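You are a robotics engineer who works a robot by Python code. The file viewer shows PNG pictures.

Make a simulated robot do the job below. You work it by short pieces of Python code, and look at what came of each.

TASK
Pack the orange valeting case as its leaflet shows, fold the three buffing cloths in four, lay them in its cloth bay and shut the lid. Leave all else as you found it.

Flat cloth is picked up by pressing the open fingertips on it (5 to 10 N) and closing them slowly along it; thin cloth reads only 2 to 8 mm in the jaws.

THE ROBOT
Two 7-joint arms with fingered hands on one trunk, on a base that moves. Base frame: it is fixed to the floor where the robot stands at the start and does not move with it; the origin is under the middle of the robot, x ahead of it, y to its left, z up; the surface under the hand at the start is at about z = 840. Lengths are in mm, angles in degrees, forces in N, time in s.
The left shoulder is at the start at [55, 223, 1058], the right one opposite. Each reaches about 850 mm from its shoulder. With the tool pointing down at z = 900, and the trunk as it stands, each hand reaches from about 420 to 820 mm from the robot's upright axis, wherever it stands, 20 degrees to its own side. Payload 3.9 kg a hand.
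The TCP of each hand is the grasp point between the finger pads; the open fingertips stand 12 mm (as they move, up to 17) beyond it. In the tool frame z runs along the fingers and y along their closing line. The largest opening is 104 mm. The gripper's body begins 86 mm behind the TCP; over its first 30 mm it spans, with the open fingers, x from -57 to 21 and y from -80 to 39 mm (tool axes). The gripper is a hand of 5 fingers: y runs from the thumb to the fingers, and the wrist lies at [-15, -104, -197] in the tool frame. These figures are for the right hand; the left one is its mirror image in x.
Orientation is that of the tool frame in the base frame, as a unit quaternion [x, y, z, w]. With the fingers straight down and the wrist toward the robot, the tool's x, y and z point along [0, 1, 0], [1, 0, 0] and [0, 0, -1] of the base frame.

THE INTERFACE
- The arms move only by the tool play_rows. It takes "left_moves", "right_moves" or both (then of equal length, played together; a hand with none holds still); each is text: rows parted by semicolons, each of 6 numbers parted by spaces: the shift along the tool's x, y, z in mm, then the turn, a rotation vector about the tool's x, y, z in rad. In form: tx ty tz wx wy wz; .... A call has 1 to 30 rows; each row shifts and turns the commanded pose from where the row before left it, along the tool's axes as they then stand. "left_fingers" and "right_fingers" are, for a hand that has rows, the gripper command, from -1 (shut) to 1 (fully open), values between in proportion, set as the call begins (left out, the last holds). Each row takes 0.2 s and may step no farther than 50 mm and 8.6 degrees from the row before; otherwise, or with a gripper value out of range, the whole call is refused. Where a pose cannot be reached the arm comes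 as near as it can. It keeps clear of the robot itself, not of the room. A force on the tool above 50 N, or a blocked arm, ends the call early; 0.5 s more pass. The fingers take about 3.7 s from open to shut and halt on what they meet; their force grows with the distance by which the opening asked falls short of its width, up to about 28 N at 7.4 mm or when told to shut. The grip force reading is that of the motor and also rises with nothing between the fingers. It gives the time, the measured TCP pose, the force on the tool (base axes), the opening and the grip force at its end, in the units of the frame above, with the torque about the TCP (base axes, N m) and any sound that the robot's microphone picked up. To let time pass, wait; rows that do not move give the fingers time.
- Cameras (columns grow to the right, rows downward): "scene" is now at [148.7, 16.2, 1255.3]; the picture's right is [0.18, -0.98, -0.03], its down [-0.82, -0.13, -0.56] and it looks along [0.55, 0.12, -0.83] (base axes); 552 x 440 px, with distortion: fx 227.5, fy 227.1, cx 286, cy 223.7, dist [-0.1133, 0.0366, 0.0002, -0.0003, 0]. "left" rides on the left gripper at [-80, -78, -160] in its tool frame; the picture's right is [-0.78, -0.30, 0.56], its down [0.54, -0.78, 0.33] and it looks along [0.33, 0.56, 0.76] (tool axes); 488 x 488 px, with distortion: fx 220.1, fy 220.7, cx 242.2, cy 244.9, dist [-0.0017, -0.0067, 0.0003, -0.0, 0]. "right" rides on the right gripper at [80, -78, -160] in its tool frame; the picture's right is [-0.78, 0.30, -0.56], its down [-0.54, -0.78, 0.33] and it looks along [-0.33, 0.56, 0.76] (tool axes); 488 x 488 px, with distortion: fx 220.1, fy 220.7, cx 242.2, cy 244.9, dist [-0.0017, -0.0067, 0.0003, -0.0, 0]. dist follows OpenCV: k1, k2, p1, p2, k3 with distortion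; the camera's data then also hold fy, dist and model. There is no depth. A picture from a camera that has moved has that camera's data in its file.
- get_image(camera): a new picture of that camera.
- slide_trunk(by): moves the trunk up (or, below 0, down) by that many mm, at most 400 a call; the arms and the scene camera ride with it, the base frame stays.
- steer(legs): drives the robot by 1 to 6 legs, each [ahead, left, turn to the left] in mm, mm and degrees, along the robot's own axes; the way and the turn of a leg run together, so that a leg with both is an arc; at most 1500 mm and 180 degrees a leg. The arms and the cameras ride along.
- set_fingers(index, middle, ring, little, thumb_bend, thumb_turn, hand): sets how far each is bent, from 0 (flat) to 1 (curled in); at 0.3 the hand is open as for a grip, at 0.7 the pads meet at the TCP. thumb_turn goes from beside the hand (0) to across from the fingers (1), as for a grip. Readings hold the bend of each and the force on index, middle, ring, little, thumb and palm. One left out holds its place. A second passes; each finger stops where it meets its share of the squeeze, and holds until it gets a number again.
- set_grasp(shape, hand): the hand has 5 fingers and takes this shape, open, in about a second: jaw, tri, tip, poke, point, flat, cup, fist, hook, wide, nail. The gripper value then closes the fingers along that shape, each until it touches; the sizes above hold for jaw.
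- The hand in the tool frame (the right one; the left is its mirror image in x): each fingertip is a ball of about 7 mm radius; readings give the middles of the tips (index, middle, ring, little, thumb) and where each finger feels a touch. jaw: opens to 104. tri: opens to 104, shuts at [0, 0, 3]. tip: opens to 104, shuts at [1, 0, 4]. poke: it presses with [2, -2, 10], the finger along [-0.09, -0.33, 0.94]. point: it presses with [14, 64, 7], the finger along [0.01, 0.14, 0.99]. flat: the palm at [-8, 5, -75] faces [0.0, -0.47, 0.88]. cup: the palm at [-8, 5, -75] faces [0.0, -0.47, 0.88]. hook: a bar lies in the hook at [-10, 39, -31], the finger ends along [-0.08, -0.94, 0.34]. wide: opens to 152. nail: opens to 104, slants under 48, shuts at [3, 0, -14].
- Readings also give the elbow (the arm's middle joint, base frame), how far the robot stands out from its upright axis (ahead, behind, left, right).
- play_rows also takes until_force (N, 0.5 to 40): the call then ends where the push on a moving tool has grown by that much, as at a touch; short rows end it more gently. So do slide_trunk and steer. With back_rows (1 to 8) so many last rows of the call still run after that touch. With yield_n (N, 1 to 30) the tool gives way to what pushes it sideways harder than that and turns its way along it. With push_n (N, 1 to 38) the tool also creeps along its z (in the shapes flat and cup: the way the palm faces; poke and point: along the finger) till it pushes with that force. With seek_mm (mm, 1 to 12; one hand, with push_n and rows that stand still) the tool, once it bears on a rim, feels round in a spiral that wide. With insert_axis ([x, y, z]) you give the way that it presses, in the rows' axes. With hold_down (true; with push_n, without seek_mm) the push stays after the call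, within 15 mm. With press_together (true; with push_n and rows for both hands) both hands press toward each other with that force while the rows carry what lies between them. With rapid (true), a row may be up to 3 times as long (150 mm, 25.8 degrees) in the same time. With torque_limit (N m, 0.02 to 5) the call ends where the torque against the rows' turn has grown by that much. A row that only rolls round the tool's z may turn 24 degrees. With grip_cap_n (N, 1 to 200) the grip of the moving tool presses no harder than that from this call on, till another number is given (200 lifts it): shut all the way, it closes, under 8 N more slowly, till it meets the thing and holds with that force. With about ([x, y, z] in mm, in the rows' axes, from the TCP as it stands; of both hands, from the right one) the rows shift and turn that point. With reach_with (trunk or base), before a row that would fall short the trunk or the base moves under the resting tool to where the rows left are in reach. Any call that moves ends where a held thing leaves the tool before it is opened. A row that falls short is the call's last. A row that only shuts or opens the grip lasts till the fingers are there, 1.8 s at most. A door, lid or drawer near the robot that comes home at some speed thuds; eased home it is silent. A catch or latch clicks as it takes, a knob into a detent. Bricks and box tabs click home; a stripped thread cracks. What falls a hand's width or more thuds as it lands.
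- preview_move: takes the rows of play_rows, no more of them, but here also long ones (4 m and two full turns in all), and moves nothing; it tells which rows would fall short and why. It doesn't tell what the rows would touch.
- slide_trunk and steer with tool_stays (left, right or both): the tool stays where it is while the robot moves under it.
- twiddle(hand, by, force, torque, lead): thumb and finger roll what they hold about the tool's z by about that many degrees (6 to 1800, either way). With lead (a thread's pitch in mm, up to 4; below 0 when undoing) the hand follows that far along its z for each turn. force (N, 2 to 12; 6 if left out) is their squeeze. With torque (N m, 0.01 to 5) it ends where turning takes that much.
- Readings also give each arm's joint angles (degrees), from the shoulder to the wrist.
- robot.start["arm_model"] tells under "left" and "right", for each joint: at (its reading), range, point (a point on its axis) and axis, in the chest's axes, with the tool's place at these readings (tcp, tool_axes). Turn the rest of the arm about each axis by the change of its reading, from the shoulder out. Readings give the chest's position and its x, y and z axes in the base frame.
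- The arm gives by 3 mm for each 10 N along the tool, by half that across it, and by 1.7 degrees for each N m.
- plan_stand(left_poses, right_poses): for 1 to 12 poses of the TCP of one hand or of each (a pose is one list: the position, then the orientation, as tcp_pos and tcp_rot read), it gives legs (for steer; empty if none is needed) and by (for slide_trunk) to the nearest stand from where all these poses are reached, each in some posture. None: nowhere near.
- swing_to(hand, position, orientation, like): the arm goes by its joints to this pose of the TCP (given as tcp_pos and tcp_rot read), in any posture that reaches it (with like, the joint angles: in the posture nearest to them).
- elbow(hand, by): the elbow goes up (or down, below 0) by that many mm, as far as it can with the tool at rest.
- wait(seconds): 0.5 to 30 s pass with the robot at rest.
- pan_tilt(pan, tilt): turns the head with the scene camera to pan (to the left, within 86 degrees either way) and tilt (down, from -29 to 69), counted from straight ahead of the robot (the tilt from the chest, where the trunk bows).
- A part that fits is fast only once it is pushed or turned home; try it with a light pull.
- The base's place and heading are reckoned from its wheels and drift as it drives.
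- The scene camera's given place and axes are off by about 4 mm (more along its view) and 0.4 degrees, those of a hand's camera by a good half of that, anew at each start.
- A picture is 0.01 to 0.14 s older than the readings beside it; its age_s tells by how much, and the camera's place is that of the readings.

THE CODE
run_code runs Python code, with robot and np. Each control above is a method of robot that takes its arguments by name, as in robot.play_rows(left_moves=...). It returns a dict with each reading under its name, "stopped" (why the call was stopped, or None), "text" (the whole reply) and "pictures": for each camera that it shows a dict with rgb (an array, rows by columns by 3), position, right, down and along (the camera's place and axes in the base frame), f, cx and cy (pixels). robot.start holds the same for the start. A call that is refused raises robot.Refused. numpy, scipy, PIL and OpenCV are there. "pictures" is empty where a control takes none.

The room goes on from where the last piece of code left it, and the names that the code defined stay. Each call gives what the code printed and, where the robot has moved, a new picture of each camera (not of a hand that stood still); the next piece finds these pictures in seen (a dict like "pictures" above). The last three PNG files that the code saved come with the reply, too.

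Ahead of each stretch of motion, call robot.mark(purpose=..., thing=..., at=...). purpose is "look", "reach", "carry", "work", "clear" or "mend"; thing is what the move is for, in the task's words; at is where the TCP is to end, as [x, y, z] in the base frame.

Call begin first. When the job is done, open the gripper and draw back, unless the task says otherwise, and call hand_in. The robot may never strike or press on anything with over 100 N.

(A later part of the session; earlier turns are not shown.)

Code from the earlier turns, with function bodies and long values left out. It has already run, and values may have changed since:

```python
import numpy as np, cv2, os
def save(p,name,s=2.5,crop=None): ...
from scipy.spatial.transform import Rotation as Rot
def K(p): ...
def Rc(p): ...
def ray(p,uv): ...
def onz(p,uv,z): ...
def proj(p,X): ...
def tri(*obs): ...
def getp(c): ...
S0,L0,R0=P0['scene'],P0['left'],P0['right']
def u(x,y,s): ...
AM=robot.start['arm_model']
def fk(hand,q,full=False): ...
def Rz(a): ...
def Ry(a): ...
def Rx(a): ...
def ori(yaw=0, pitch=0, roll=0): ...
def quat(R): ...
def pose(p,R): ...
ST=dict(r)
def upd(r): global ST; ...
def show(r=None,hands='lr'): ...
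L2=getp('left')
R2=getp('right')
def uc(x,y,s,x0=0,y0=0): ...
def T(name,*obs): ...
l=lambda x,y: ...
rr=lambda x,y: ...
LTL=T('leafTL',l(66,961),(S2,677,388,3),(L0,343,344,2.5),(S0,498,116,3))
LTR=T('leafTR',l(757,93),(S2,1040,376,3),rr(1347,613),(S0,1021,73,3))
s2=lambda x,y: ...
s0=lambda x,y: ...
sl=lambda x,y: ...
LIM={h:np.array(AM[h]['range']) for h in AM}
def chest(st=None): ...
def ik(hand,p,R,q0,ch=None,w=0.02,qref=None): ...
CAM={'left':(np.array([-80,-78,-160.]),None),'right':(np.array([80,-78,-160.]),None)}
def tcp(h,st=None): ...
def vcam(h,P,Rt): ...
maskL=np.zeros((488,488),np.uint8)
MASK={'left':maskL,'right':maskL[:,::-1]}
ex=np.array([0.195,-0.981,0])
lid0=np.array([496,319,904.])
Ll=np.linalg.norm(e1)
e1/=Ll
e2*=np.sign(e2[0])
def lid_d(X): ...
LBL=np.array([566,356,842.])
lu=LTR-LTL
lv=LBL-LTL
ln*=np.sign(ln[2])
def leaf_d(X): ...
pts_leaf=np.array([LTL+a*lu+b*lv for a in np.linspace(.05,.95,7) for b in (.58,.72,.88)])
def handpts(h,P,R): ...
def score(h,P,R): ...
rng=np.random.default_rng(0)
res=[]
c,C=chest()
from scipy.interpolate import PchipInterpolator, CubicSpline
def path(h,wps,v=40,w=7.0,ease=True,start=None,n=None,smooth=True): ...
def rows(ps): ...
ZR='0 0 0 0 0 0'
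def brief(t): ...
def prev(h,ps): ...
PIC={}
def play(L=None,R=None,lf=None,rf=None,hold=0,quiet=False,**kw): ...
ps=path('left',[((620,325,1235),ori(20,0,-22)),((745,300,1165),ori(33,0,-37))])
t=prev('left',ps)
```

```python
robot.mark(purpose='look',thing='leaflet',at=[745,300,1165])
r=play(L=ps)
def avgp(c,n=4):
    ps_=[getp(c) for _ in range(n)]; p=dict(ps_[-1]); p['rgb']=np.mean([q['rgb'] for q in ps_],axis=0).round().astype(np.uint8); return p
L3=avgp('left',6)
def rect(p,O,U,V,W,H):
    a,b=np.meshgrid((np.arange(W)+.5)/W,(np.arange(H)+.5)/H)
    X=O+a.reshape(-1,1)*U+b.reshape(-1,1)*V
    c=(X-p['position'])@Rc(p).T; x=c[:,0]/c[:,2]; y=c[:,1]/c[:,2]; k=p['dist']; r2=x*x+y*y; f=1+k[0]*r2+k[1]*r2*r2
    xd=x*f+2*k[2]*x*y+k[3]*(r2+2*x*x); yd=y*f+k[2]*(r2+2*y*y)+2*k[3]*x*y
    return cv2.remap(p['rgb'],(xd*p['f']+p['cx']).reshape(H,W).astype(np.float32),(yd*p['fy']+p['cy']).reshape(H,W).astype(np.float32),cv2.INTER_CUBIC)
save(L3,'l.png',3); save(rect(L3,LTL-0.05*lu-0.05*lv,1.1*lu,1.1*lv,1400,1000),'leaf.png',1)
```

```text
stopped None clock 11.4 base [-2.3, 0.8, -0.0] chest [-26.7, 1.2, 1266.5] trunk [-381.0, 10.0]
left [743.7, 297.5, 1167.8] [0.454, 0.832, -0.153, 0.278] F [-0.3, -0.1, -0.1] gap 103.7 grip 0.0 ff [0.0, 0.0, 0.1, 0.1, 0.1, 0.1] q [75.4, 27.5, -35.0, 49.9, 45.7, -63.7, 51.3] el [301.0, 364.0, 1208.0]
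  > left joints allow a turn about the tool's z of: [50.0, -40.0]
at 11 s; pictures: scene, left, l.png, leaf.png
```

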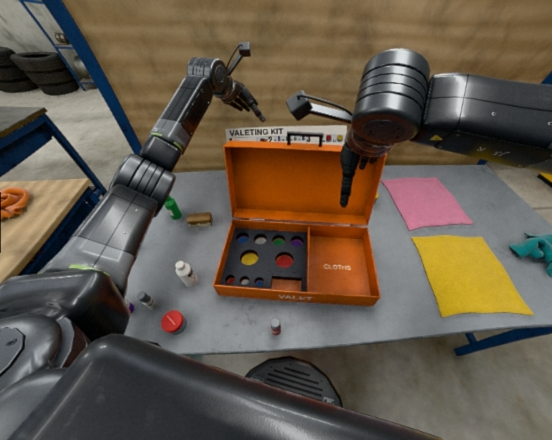

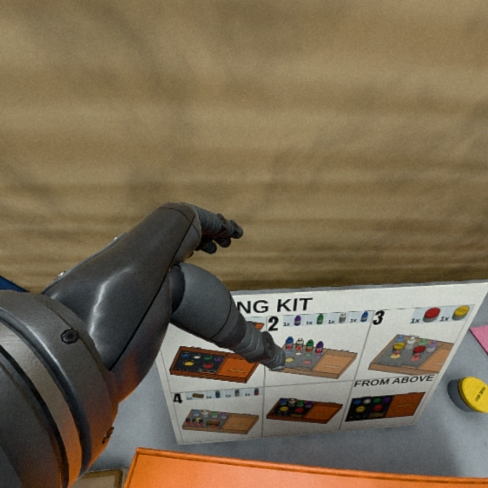

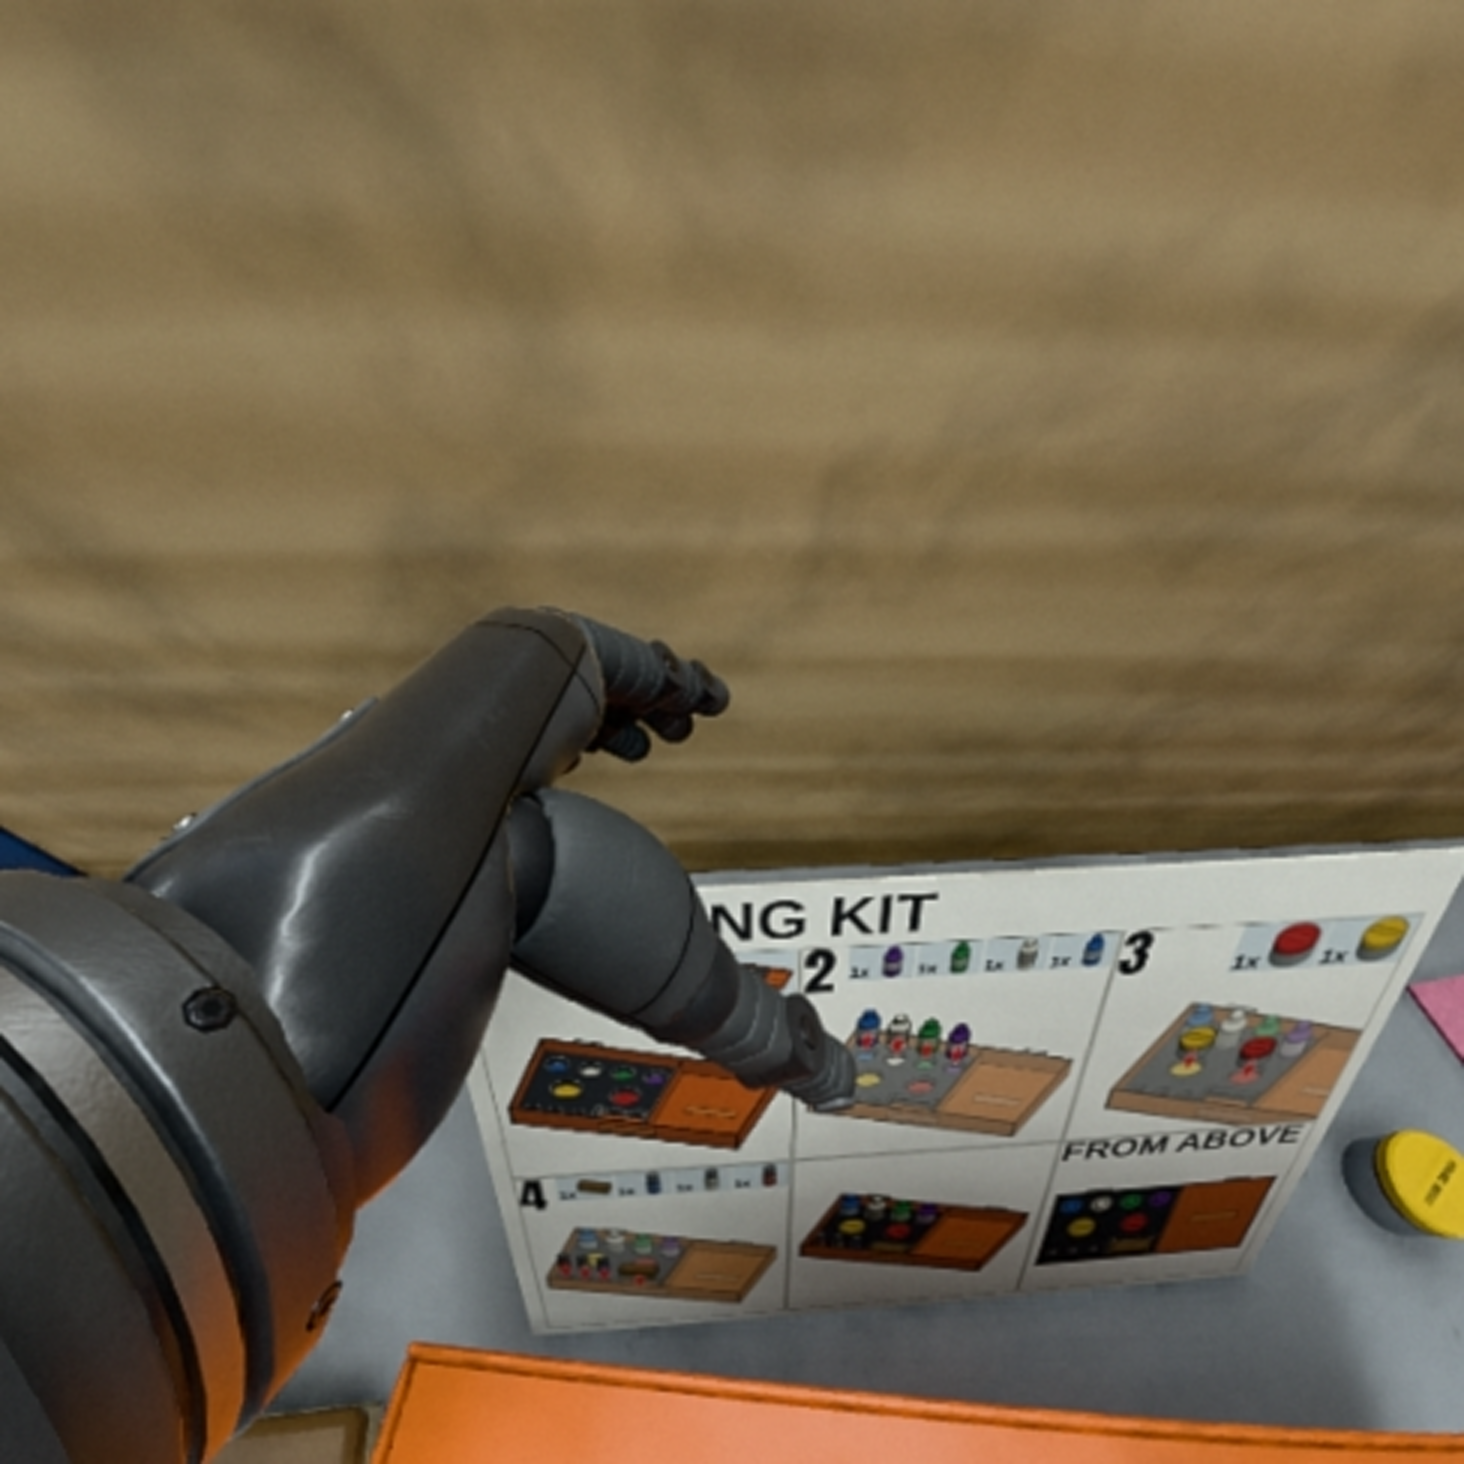

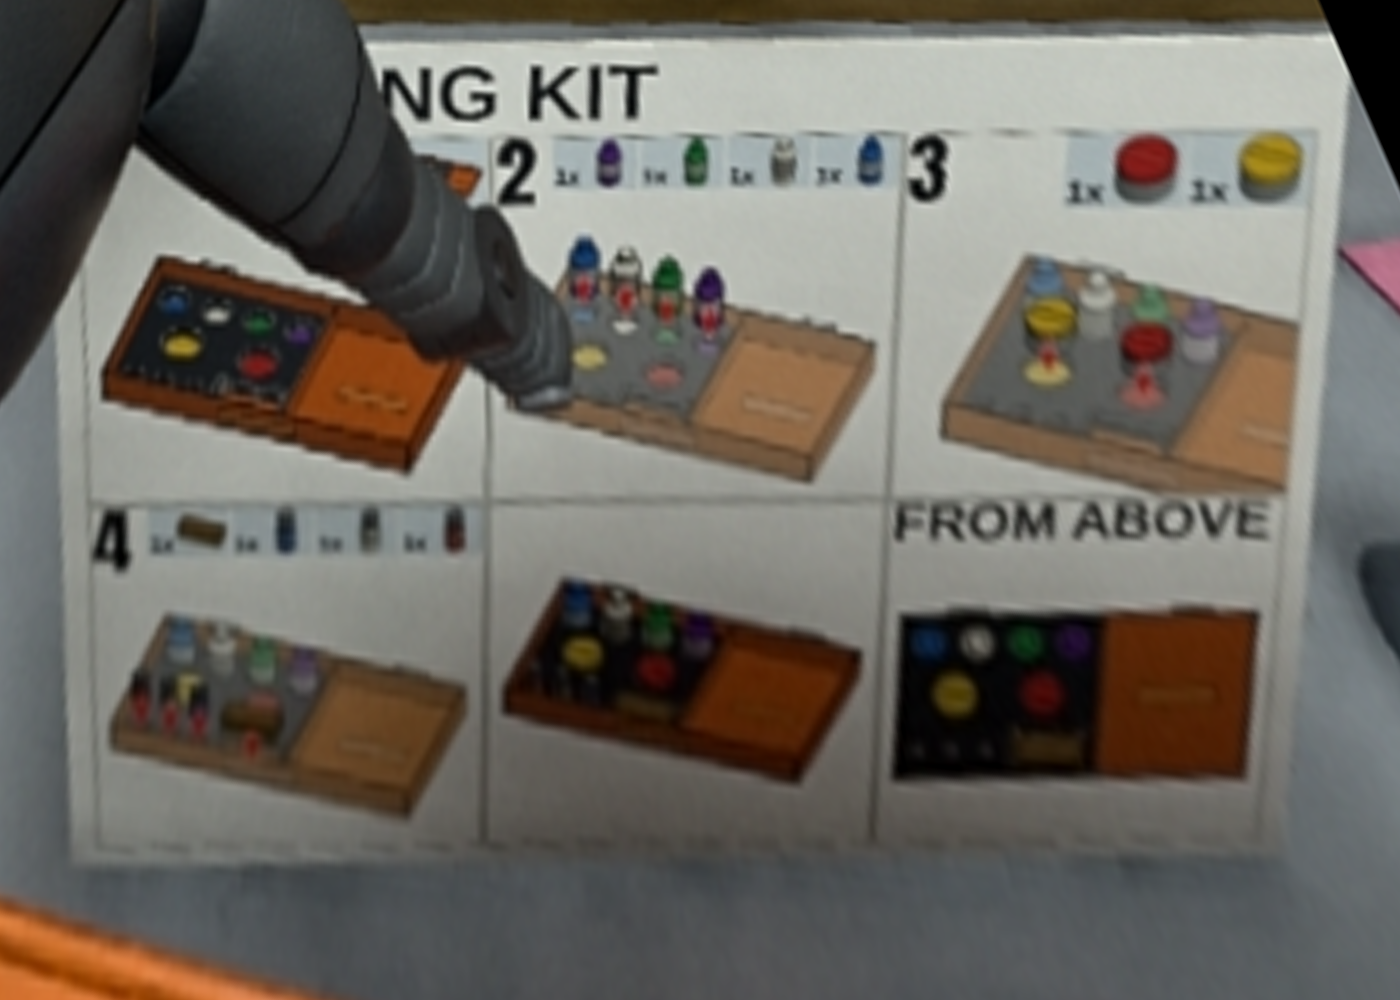

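```python
def topv(p,z,cx_,cy_,wx,wy,s=3,yaw=0,grid=0,lab=True):
    # top view: up = +x (turned by yaw), left = +y ; centre (cx_,cy_), wx deep, wy wide
    Rr=Rz(yaw); O=np.array([cx_,cy_,z])+Rr@np.array([wx/2,wy/2,0]); W,H=int(wy*s),int(wx*s)
    im=rect(p,O,Rr@np.array([0,-wy,0.]),Rr@np.array([-wx,0,0.]),W,H).copy()
    if grid:
        for a in np.arange(-(wx//2//grid)*grid,wx/2+1,grid):
            for b in np.arange(-(wy//2//grid)*grid,wy/2+1,grid):
                c=(int((wy/2-b)*s),int((wx/2-a)*s)); cv2.drawMarker(im,c,(0,255,255),cv2.MARKER_CROSS,5,1)
            if lab: cv2.putText(im,'%d'%(a+(cx_ if yaw==0 else 0)),(0,int((wx/2-a)*s)+4),0,0.4,(255,255,255),1)
        if lab:
            for b in np.arange(-(wy//2//grid)*grid,wy/2+1,grid): cv2.putText(im,'%d'%(b+(cy_ if yaw==0 else 0)),(int((wy/2-b)*s)-10,12),0,0.4,(255,255,255),1)
    return im
def gam(im,g=0.6): return (255*(im/255.)**g).astype(np.uint8)
ims=[gam(topv(p,868,410,180,280,300,2.6,grid=20)) for p in (L0,R0,L2,R2)]
save(np.vstack([np.hstack(ims[:2]),np.hstack(ims[2:])]),'a.png',1)
```

```text
at 11 s; pictures: a.png
```

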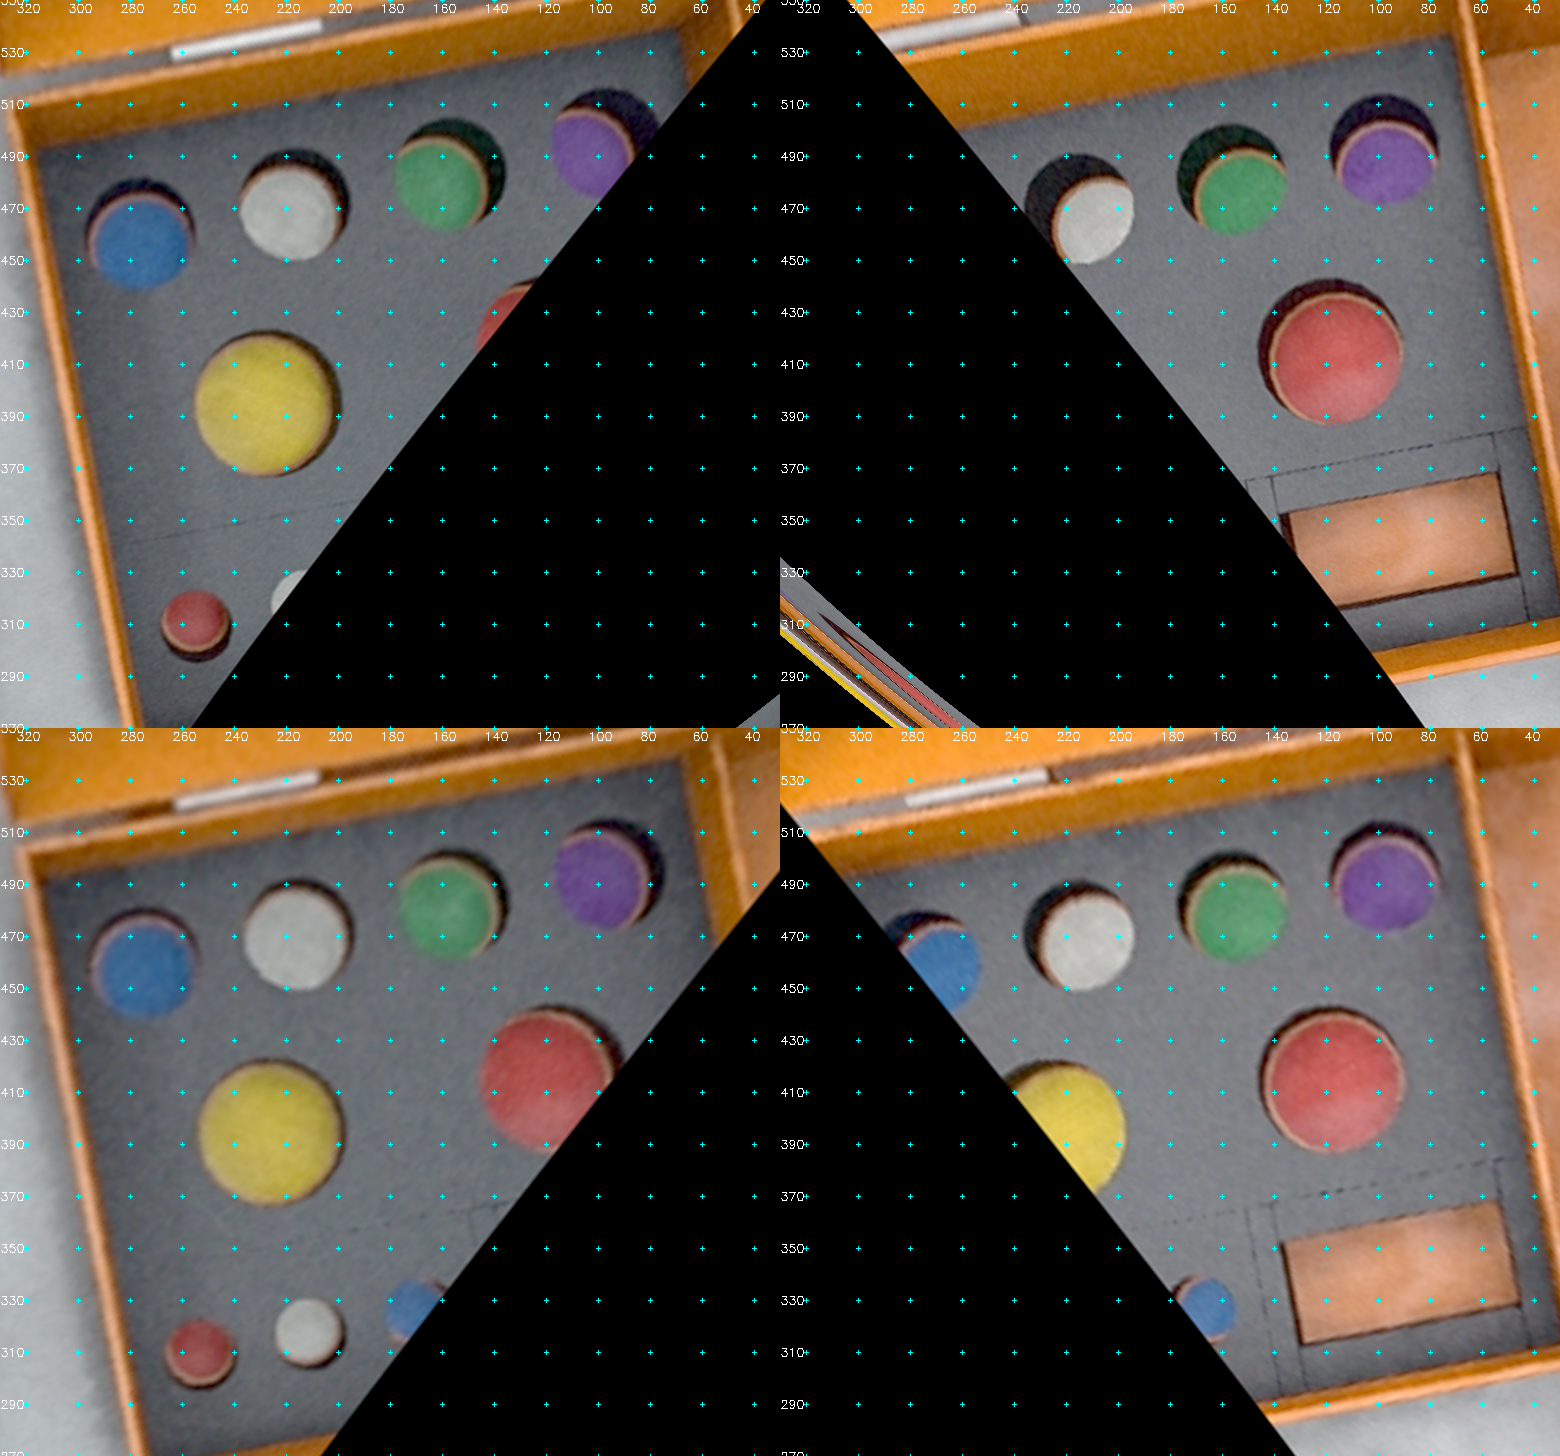

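```python
HOLE={'blue':(459.3,275.3,21),'white':(470.3,216,21),'green':(481.4,156.7,21),'purple':(492.5,97.4,21),'yjar':(394.7,226,28),'rjar':(414.8,118.3,28),'rpen':(309.8,253.7,13.5),'wpen':(317.6,211.4,13.5),'bpen':(325.5,169,13.5)}
CY=10.6; BY=18.5
def b2w(u_,v_): return (Rz(BY)@np.array([u_,v_,0.]))[:2]
def w2b(p): return (Rz(-BY)@np.array([p[0],p[1],0.]))[:2]
def chest_at(x,y,hd,z):
    f=(1266.5-z)/203.2; return np.array([x,y,z])+Rz(hd)@np.array([-25.7+45.3*f,1,0]),Rz(hd)@Ry(0.1+9.0*f)
QN={'left':[75,50,-45,100,70,-90,40],'right':[75,50,-45,100,-70,90,-40]}
def best_ik(h,p,R,ch):
    best=None
    for q0 in (QN[h],list(np.array(QN[h])+[35,-20,-35,0,0,0,0]),list(np.array(QN[h])+[-40,20,30,0,0,0,0])):
        q,e,pts=ik(h,p,R,np.array(q0,float),ch)
        m=np.min(np.minimum(q-LIM[h][:,0],LIM[h][:,1]-q))
        k=(round(e/2),-min(m,25))
        if best is None or k<best[0]: best=(k,q,e,pts,m)
    return best[1:]
tasks=[('blueB','right',(900,-75,935),ori(48,15)),('blueH','right',(459,275,990),ori(55,15)),('yjar','right',(783,-143,875),ori(60,0)),('yjarH','right',(395,226,885),ori(90,0,10)),
('purple','left',(151,520,935),ori(50)),('purpleH','left',(492,97,985),ori(10)),('green','left',(511,575,935),ori(45)),('white','left',(280,373,935),ori(20)),('whiteH','left',(470,216,985),ori(-20)),
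('rjar','left',(154,350,875),ori(20)),('rjarH','left',(415,118,885),ori(70)),('rjarH2','left',(415,118,885),ori(-80,0,-10))]
for (u_,v_,hd,z) in [(30,-200,30,1100),(50,-200,22,1100),(50,-170,25,1130)]:
    x,y=b2w(u_,v_); ch=chest_at(x,y,hd,z); print('---',u_,v_,hd,z,round(x),round(y))
    for n,h,p,R in tasks:
        q,e,pts,m=best_ik(h,p,R,ch); print('%8s'%n,round(e,1),'m',round(m),q.round(0),'el',pts[3].round(0),'wr(chest)',(ch[1].T@(pts[5]-ch[0])).round(0))
```

```text
--- 30 -200 30 1100 92 -180
   blueB 27.3 m 2 [ 105.   43. -105.   63.  -90.   31. -170.] el [ 569. -404. 1124.] wr(chest) [ 576. -353.   69.]
   blueH 0.0 m 16 [ 107.   -7.  -91.   79. -128.   67. -110.] el [ 494. -140. 1148.] wr(chest) [392. 132. 105.]
    yjar 35.8 m 2 [ 113.   55. -118.   89.  -90.   38. -170.] el [ 547. -474. 1142.] wr(chest) [ 498. -350.   33.]
   yjarH 0.0 m 16 [  96.    1.  -92.   79.  -96.   50. -156.] el [ 522. -171. 1087.] wr(chest) [444.  84.  35.]
  purple 0.0 m 39 [107. 103. -91. 105.  76. -64.  24.] el [-183.  292. 1088.] wr(chest) [280. 554.  69.]
 purpleH 0.0 m 30 [101.  32. -78. 114.  66. -84.  61.] el [ 193.  318. 1118.] wr(chest) [367.  89. 131.]
   green 0.1 m 23 [ 91.  28. -40.  25.  42. -66.   5.] el [ 209.  308. 1079.] wr(chest) [615. 431. 113.]
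   white 0.0 m 24 [102.  90. -88. 120.  80. -61.  23.] el [-124.  330. 1099.] wr(chest) [321. 417.  75.]
  whiteH 0.0 m 29 [ 77.  42. -45. 102.  79. -86.   1.] el [ 130.  339. 1022.] wr(chest) [444. 243. 141.]
    rjar 0.0 m 12 [ 105.  117. -101.  132.   81.  -53.    7.] el [-238.  235. 1075.] wr(chest) [209. 460.  -1.]
   rjarH 0.0 m 2 [  98.   25.  -94.  122.   62. -113.  132.] el [ 227.  294. 1100.] wr(chest) [327.  40.  25.]
  rjarH2 0.0 m 24 [ 76.  35. -62.  93. 108. -91. -50.] el [ 165.  318. 1001.] wr(chest) [498. 177.  42.]
--- 50 -200 22 1100 111 -174
   blueB 29.6 m 2 [ 104.   32. -104.   60.  -90.   31. -170.] el [ 565. -403. 1122.] wr(chest) [ 597. -265.   71.]
   blueH 0.0 m 7 [ 108.  -16.  -91.   74. -126.   64. -111.] el [ 480. -146. 1153.] wr(chest) [350. 189. 100.]
    yjar 36.2 m 2 [ 109.   45. -113.   87.  -90.   38. -170.] el [ 546. -475. 1138.] wr(chest) [ 520. -275.   36.]
   yjarH 0.0 m 12 [  96.  -10.  -91.   75.  -94.   51. -160.] el [ 509. -174. 1084.] wr(chest) [408. 148.  30.]
  purple 0.0 m 28 [113. 119. -91. 109.  76. -69.  18.] el [-164.  275. 1058.] wr(chest) [181. 591.  56.]
 purpleH 0.0 m 19 [102.  44. -77. 125.  67. -88.  68.] el [ 224.  342. 1120.] wr(chest) [331. 144. 126.]
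   green 0.0 m 44 [ 83.  52. -50.  53.  54. -71.  18.] el [ 176.  360. 1055.] wr(chest) [529. 516. 102.]
   white 0.0 m 17 [109. 108. -91. 127.  82. -65.  19.] el [-120.  316. 1079.] wr(chest) [240. 461.  64.]
  whiteH 0.0 m 31 [ 71.  57. -39. 113.  83. -84.   6.] el [ 137.  365. 1026.] wr(chest) [386. 307. 134.]
    rjar 0.0 m 9 [ 112.  137. -100.  135.   85.  -61.   -4.] el [-217.  191. 1035.] wr(chest) [124. 487. -12.]
   rjarH 0.0 m 2 [ 103.   34.  -99.  132.   68. -113.  143.] el [ 272.  311. 1121.] wr(chest) [299.  88.  21.]
  rjarH2 0.0 m 30 [ 74.  51. -63. 106. 112. -85. -46.] el [ 175.  353. 1017.] wr(chest) [449. 248.  35.]
--- 50 -170 25 1130 101 -145
   blueB 34.5 m 2 [ 102.   39. -108.   63.  -90.   26. -170.] el [ 557. -391. 1145.] wr(chest) [ 587. -321.   26.]
   blueH 0.0 m 16 [ 103.   -7.  -93.   84. -132.   66. -107.] el [ 498. -138. 1166.] wr(chest) [368. 140.  63.]
    yjar 42.9 m 2 [ 111.   50. -124.   88.  -90.   31. -170.] el [ 535. -455. 1174.] wr(chest) [ 508. -325.   -9.]
   yjarH 0.0 m 16 [  93.   -1.  -95.   83.  -97.   47. -156.] el [ 521. -170. 1105.] wr(chest) [422.  96.  -8.]
  purple 0.0 m 30 [107. 115. -96. 114.  71. -62.  27.] el [-190.  301. 1102.] wr(chest) [219. 551.  26.]
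 purpleH 0.0 m 23 [ 97.  35. -80. 121.  61. -86.  70.] el [ 228.  348. 1135.] wr(chest) [347.  95.  90.]
   green 0.0 m 46 [ 80.  46. -53.  54.  52. -69.  22.] el [ 162.  377. 1072.] wr(chest) [564. 457.  63.]
   white 0.0 m 15 [102. 100. -94. 129.  74. -59.  29.] el [-126.  354. 1122.] wr(chest) [272. 417.  32.]
  whiteH 0.0 m 32 [ 70.  49. -45. 112.  77. -82.   8.] el [ 134.  379. 1042.] wr(chest) [411. 255.  97.]
    rjar 0.0 m 5 [ 49. 127. -79. 139.  63. -16.  32.] el [-179.  271. 1262.] wr(chest) [155. 450. -41.]
   rjarH 0.0 m 2 [  96.   25.  -99.  125.   63. -113.  143.] el [ 274.  311. 1124.] wr(chest) [310.  42. -15.]
  rjarH2 0.0 m 32 [ 71.  41. -66. 101. 107. -83. -46.] el [ 176.  359. 1027.] wr(chest) [468. 193.  -3.]
at 11 s; pictures: none, as the robot has not moved
```

```python
QN['right']=QN['left']
tasks[0]=('blueB','right',(900,-75,935),ori(45,10))
for (u_,v_,hd,z) in [(50,-200,25,1100),(50,-230,28,1070)]:
    x,y=b2w(u_,v_); ch=chest_at(x,y,hd,z); print('---',u_,v_,hd,z,round(x),round(y))
    for n,h,p,R in tasks:
        q,e,pts,m=best_ik(h,p,R,ch); print('%8s'%n,round(e,1),'m',round(m),q.round(0),'el',pts[3].round(0),'wr(chest)',(ch[1].T@(pts[5]-ch[0])).round(0))
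print(robot.plan_stand(right_poses=[pose(t[2],t[3]) for t in tasks[:4]],left_poses=[pose(t[2],t[3]) for t in tasks[4:10]])['text'])
print(robot.plan_stand(right_poses=[pose(t[2],t[3]) for t in tasks[:4]])['text'])
```

```text
--- 50 -200 25 1100 111 -174
   blueB 0.0 m 47 [ 84.  27. -51.  49.  64. -59.  -7.] el [ 574. -353. 1039.] wr(chest) [ 615. -306.   92.]
   blueH 0.0 m 10 [101. -13. -83.  77.  46. -71.  66.] el [ 495. -138. 1119.] wr(chest) [360. 170. 101.]
    yjar 0.0 m 44 [ 70.  44. -48.  80.  72. -71.  -9.] el [ 545. -455.  991.] wr(chest) [ 533. -329.   42.]
   yjarH 0.0 m 17 [ 87.  -6. -80.  78.  74. -60.  21.] el [ 515. -170. 1038.] wr(chest) [415. 126.  31.]
  purple 0.0 m 33 [111. 114. -91. 108.  76. -67.  20.] el [-170.  279. 1068.] wr(chest) [211. 580.  60.]
 purpleH 0.0 m 22 [101.  40. -77. 122.  67. -87.  66.] el [ 217.  337. 1119.] wr(chest) [338. 125. 127.]
   green 0.0 m 45 [ 85.  46. -52.  49.  54. -70.  16.] el [ 179.  353. 1059.] wr(chest) [555. 487. 105.]
   white 0.0 m 19 [107. 103. -91. 125.  81. -63.  20.] el [-121.  321. 1087.] wr(chest) [264. 447.  67.]
  whiteH 0.0 m 30 [ 73.  52. -41. 111.  82. -85.   5.] el [ 137.  360. 1022.] wr(chest) [401. 285. 136.]
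    rjar 0.0 m 9 [ 110.  131. -101.  135.   84.  -58.   -1.] el [-224.  203. 1048.] wr(chest) [149. 480.  -8.]
   rjarH 0.0 m 2 [ 102.   31.  -98.  130.   67. -113.  140.] el [ 262.  308. 1117.] wr(chest) [303.  72.  22.]
  rjarH2 0.0 m 28 [ 74.  46. -62. 103. 111. -87. -47.] el [ 173.  345. 1010.] wr(chest) [461. 223.  37.]
--- 50 -230 28 1070 120 -202
   blueB 0.0 m 52 [ 87.  30. -51.  57.  61. -63.   0.] el [ 599. -374. 1015.] wr(chest) [ 590. -309.  133.]
   blueH 0.0 m 8 [107. -15. -82.  72.  49. -73.  65.] el [ 497. -136. 1109.] wr(chest) [359. 179. 140.]
    yjar 0.0 m 41 [ 72.  46. -47.  86.  71. -74.  -3.] el [ 574. -471.  971.] wr(chest) [ 508. -328.   81.]
   yjarH 0.0 m 15 [ 91.  -8. -78.  75.  75. -63.  24.] el [ 526. -166. 1026.] wr(chest) [414. 133.  71.]
  purple 0.0 m 39 [113. 108. -87. 100.  80. -71.  15.] el [-152.  265. 1047.] wr(chest) [233. 597.  99.]
 purpleH 0.0 m 24 [106.  41. -74. 120.  72. -87.  61.] el [ 199.  318. 1102.] wr(chest) [334. 135. 165.]
   green 0.0 m 33 [ 95.  39. -54.  35.  55. -69.   7.] el [ 206.  317. 1059.] wr(chest) [571. 486. 151.]
   white 0.0 m 25 [110.  98. -86. 119.  87. -67.  14.] el [-113.  296. 1061.] wr(chest) [279. 461. 106.]
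  whiteH 0.0 m 25 [ 78.  49. -39. 106.  85. -90.   1.] el [ 143.  333. 1002.] wr(chest) [406. 292. 176.]
    rjar 0.0 m 15 [116. 125. -97. 129.  90. -65.  -5.] el [-211.  189. 1012.] wr(chest) [167. 500.  28.]
   rjarH 0.0 m 2 [ 107.   34.  -94.  131.   69. -113.  134.] el [ 236.  298. 1103.] wr(chest) [299.  85.  59.]
  rjarH2 0.0 m 22 [ 78.  44. -58. 101. 113. -93. -47.] el [171. 321. 986.] wr(chest) [465. 228.  79.]
legs: [[225.0, -75.0, 0.0], [0.0, 0.0, 30.0]]
by: 0.0
legs: [[225.0, -75.0, 0.0], [0.0, 0.0, 30.0]]
by: 0.0
at 11 s; pictures: scene
```

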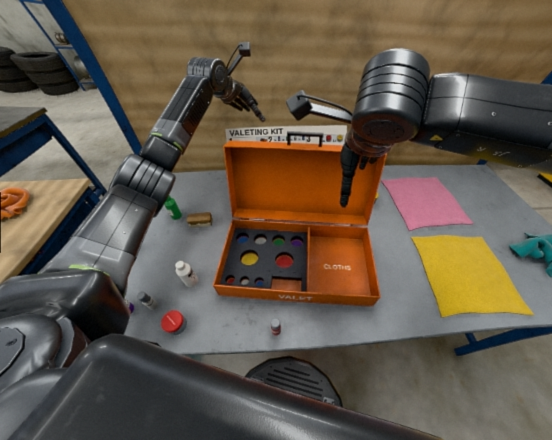

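```python
c,C=chest()
for tgt,R in [((473,-326,1215),ori(15,10))]:
    for q0 in ([60,40,-45,90,70,-80,20],[80,40,-70,90,70,-80,40]):
        q,e,pts=ik('right',tgt,R,np.array(q0,float)); print(q.round(0),e,pts[3].round(0))
        qa=np.array(ST['right_joint angles'])
        for t in np.linspace(0,1,9):
            P,Rt=fk('right',qa+(q-qa)*t); P=C@P+c; print(P.round(0),round(lid_d(handpts('right',P,C@Rt)).min()),end='; ')
        print()
```

```text
[ 63.  67. -31. 112.  74. -81.  21.] 0.0051217158429262555 [ 143. -520. 1218.]
[ 436.   -5. 1190.] 132; [ 366.   70. 1213.] 179; [ 336.  104. 1318.] 238; [ 375.   70. 1441.] 295; [ 465.  -26. 1510.] 287; [ 553. -144. 1492.] 267; [ 592. -244. 1403.] 290; [ 562. -303. 1295.] 246; [ 473. -326. 1215.] 242; 
[ 84.  74. -59. 112.  80. -71.  23.] 0.006256339802612914 [ 119. -534. 1265.]
[ 436.   -5. 1190.] 132; [ 373.   53. 1203.] 172; [ 344.   88. 1289.] 220; [ 378.   70. 1400.] 267; [ 461.   -6. 1472.] 277; [ 546. -116. 1468.] 266; [ 586. -223. 1395.] 288; [ 560. -295. 1295.] 237; [ 473. -326. 1215.] 242;
at 11 s; pictures: none, as the robot has not moved
```

```python
robot.mark(purpose='reach',thing='purple bottle',at=[335,600,1215])
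ps=path('left',[((620,345,1230),ori(25,0,-22)),((335,600,1215),ori(25,0,0))])
print(min(lid_d(handpts('left',*p)).min() for p in ps)); r=play(L=ps,lf=0.2)
L4=avgp('left',3)
robot.mark(purpose='reach',thing='blue bottle',at=[473,-326,1215])
try:
    r=upd(robot.swing_to(hand='right',position=[473,-326,1215],orientation=quat(ori(15,10)),like=[70,68,-42,112,76,-77,21])); show(r)
except robot.Refused as e: print('refused',e)
```

```text
61.381682412322924
stopped None clock 15.9 base [-2.3, 0.8, -0.0] chest [-29.4, 2.7, 1267.0] trunk [-381.0, 10.0]
left [333.8, 598.9, 1213.3] [0.537, 0.843, -0.002, 0.004] F [-0.1, 0.1, -0.1] gap 63.9 grip 0.0 ff [0.0, 0.0, 0.0, 0.0, 0.0, 0.1] q [56.0, 109.1, -40.6, 100.6, 89.6, -69.8, 23.9] el [-60.0, 537.0, 1333.0]
  > left joints allow a turn about the tool's z of: [90.0, -50.0]
stopped None clock 21.4 base [-2.3, 0.8, -0.0] chest [-30.1, 0.8, 1266.1] trunk [-381.0, 10.0]
left [333.5, 598.8, 1213.4] [0.537, 0.843, -0.002, 0.004] F [-0.2, 0.0, 0.1] gap 64.1 grip 0.0 ff [0.0, 0.1, 0.1, 0.0, 0.1, 0.0] q [57.4, 108.4, -41.3, 100.2, 89.1, -70.5, 23.6] el [-58.0, 538.0, 1328.0]
right [473.0, -325.4, 1214.8] [0.607, 0.79, 0.07, 0.054] F [-0.1, 0.2, 0.1] gap 103.9 grip 0.1 ff [0.0, 0.0, 0.0, 0.0, 0.0, 0.0] q [73.7, 71.8, -46.3, 111.7, 77.4, -74.2, 22.4] el [126.0, -530.0, 1247.0]
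at 21 s; pictures: scene, right, left
```

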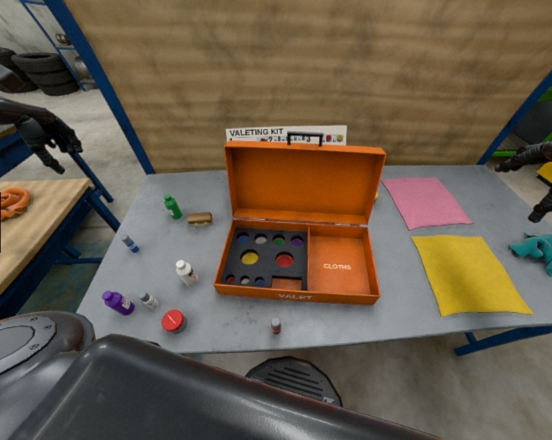

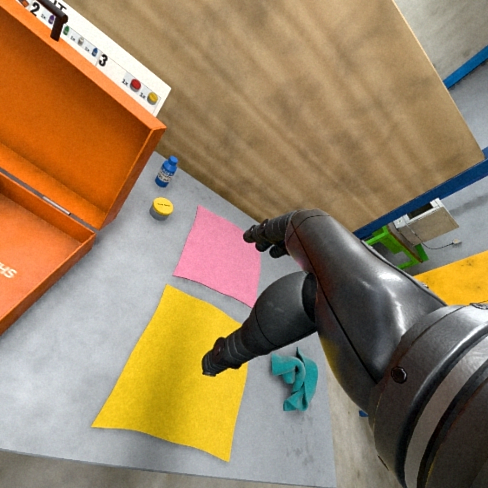

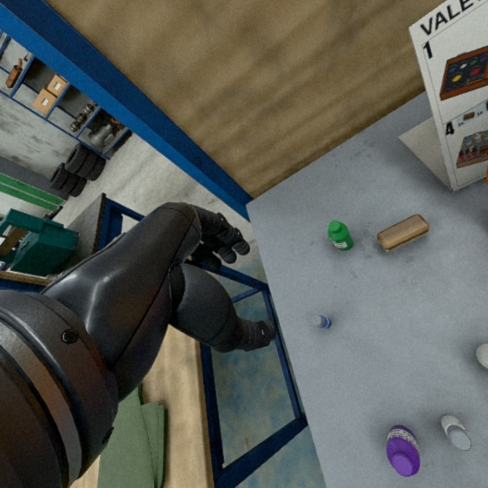

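```python
S4=avgp('scene',4); R4=avgp('right',4); L4=avgp('left',4)
save(R4,'r.png',7,(110,120,270,290)); save(L4,'l.png',5,(290,190,488,488)); save(S4,'s.png',7,(90,180,300,345))
```

```text
at 21 s; pictures: r.png, l.png, s.png
```

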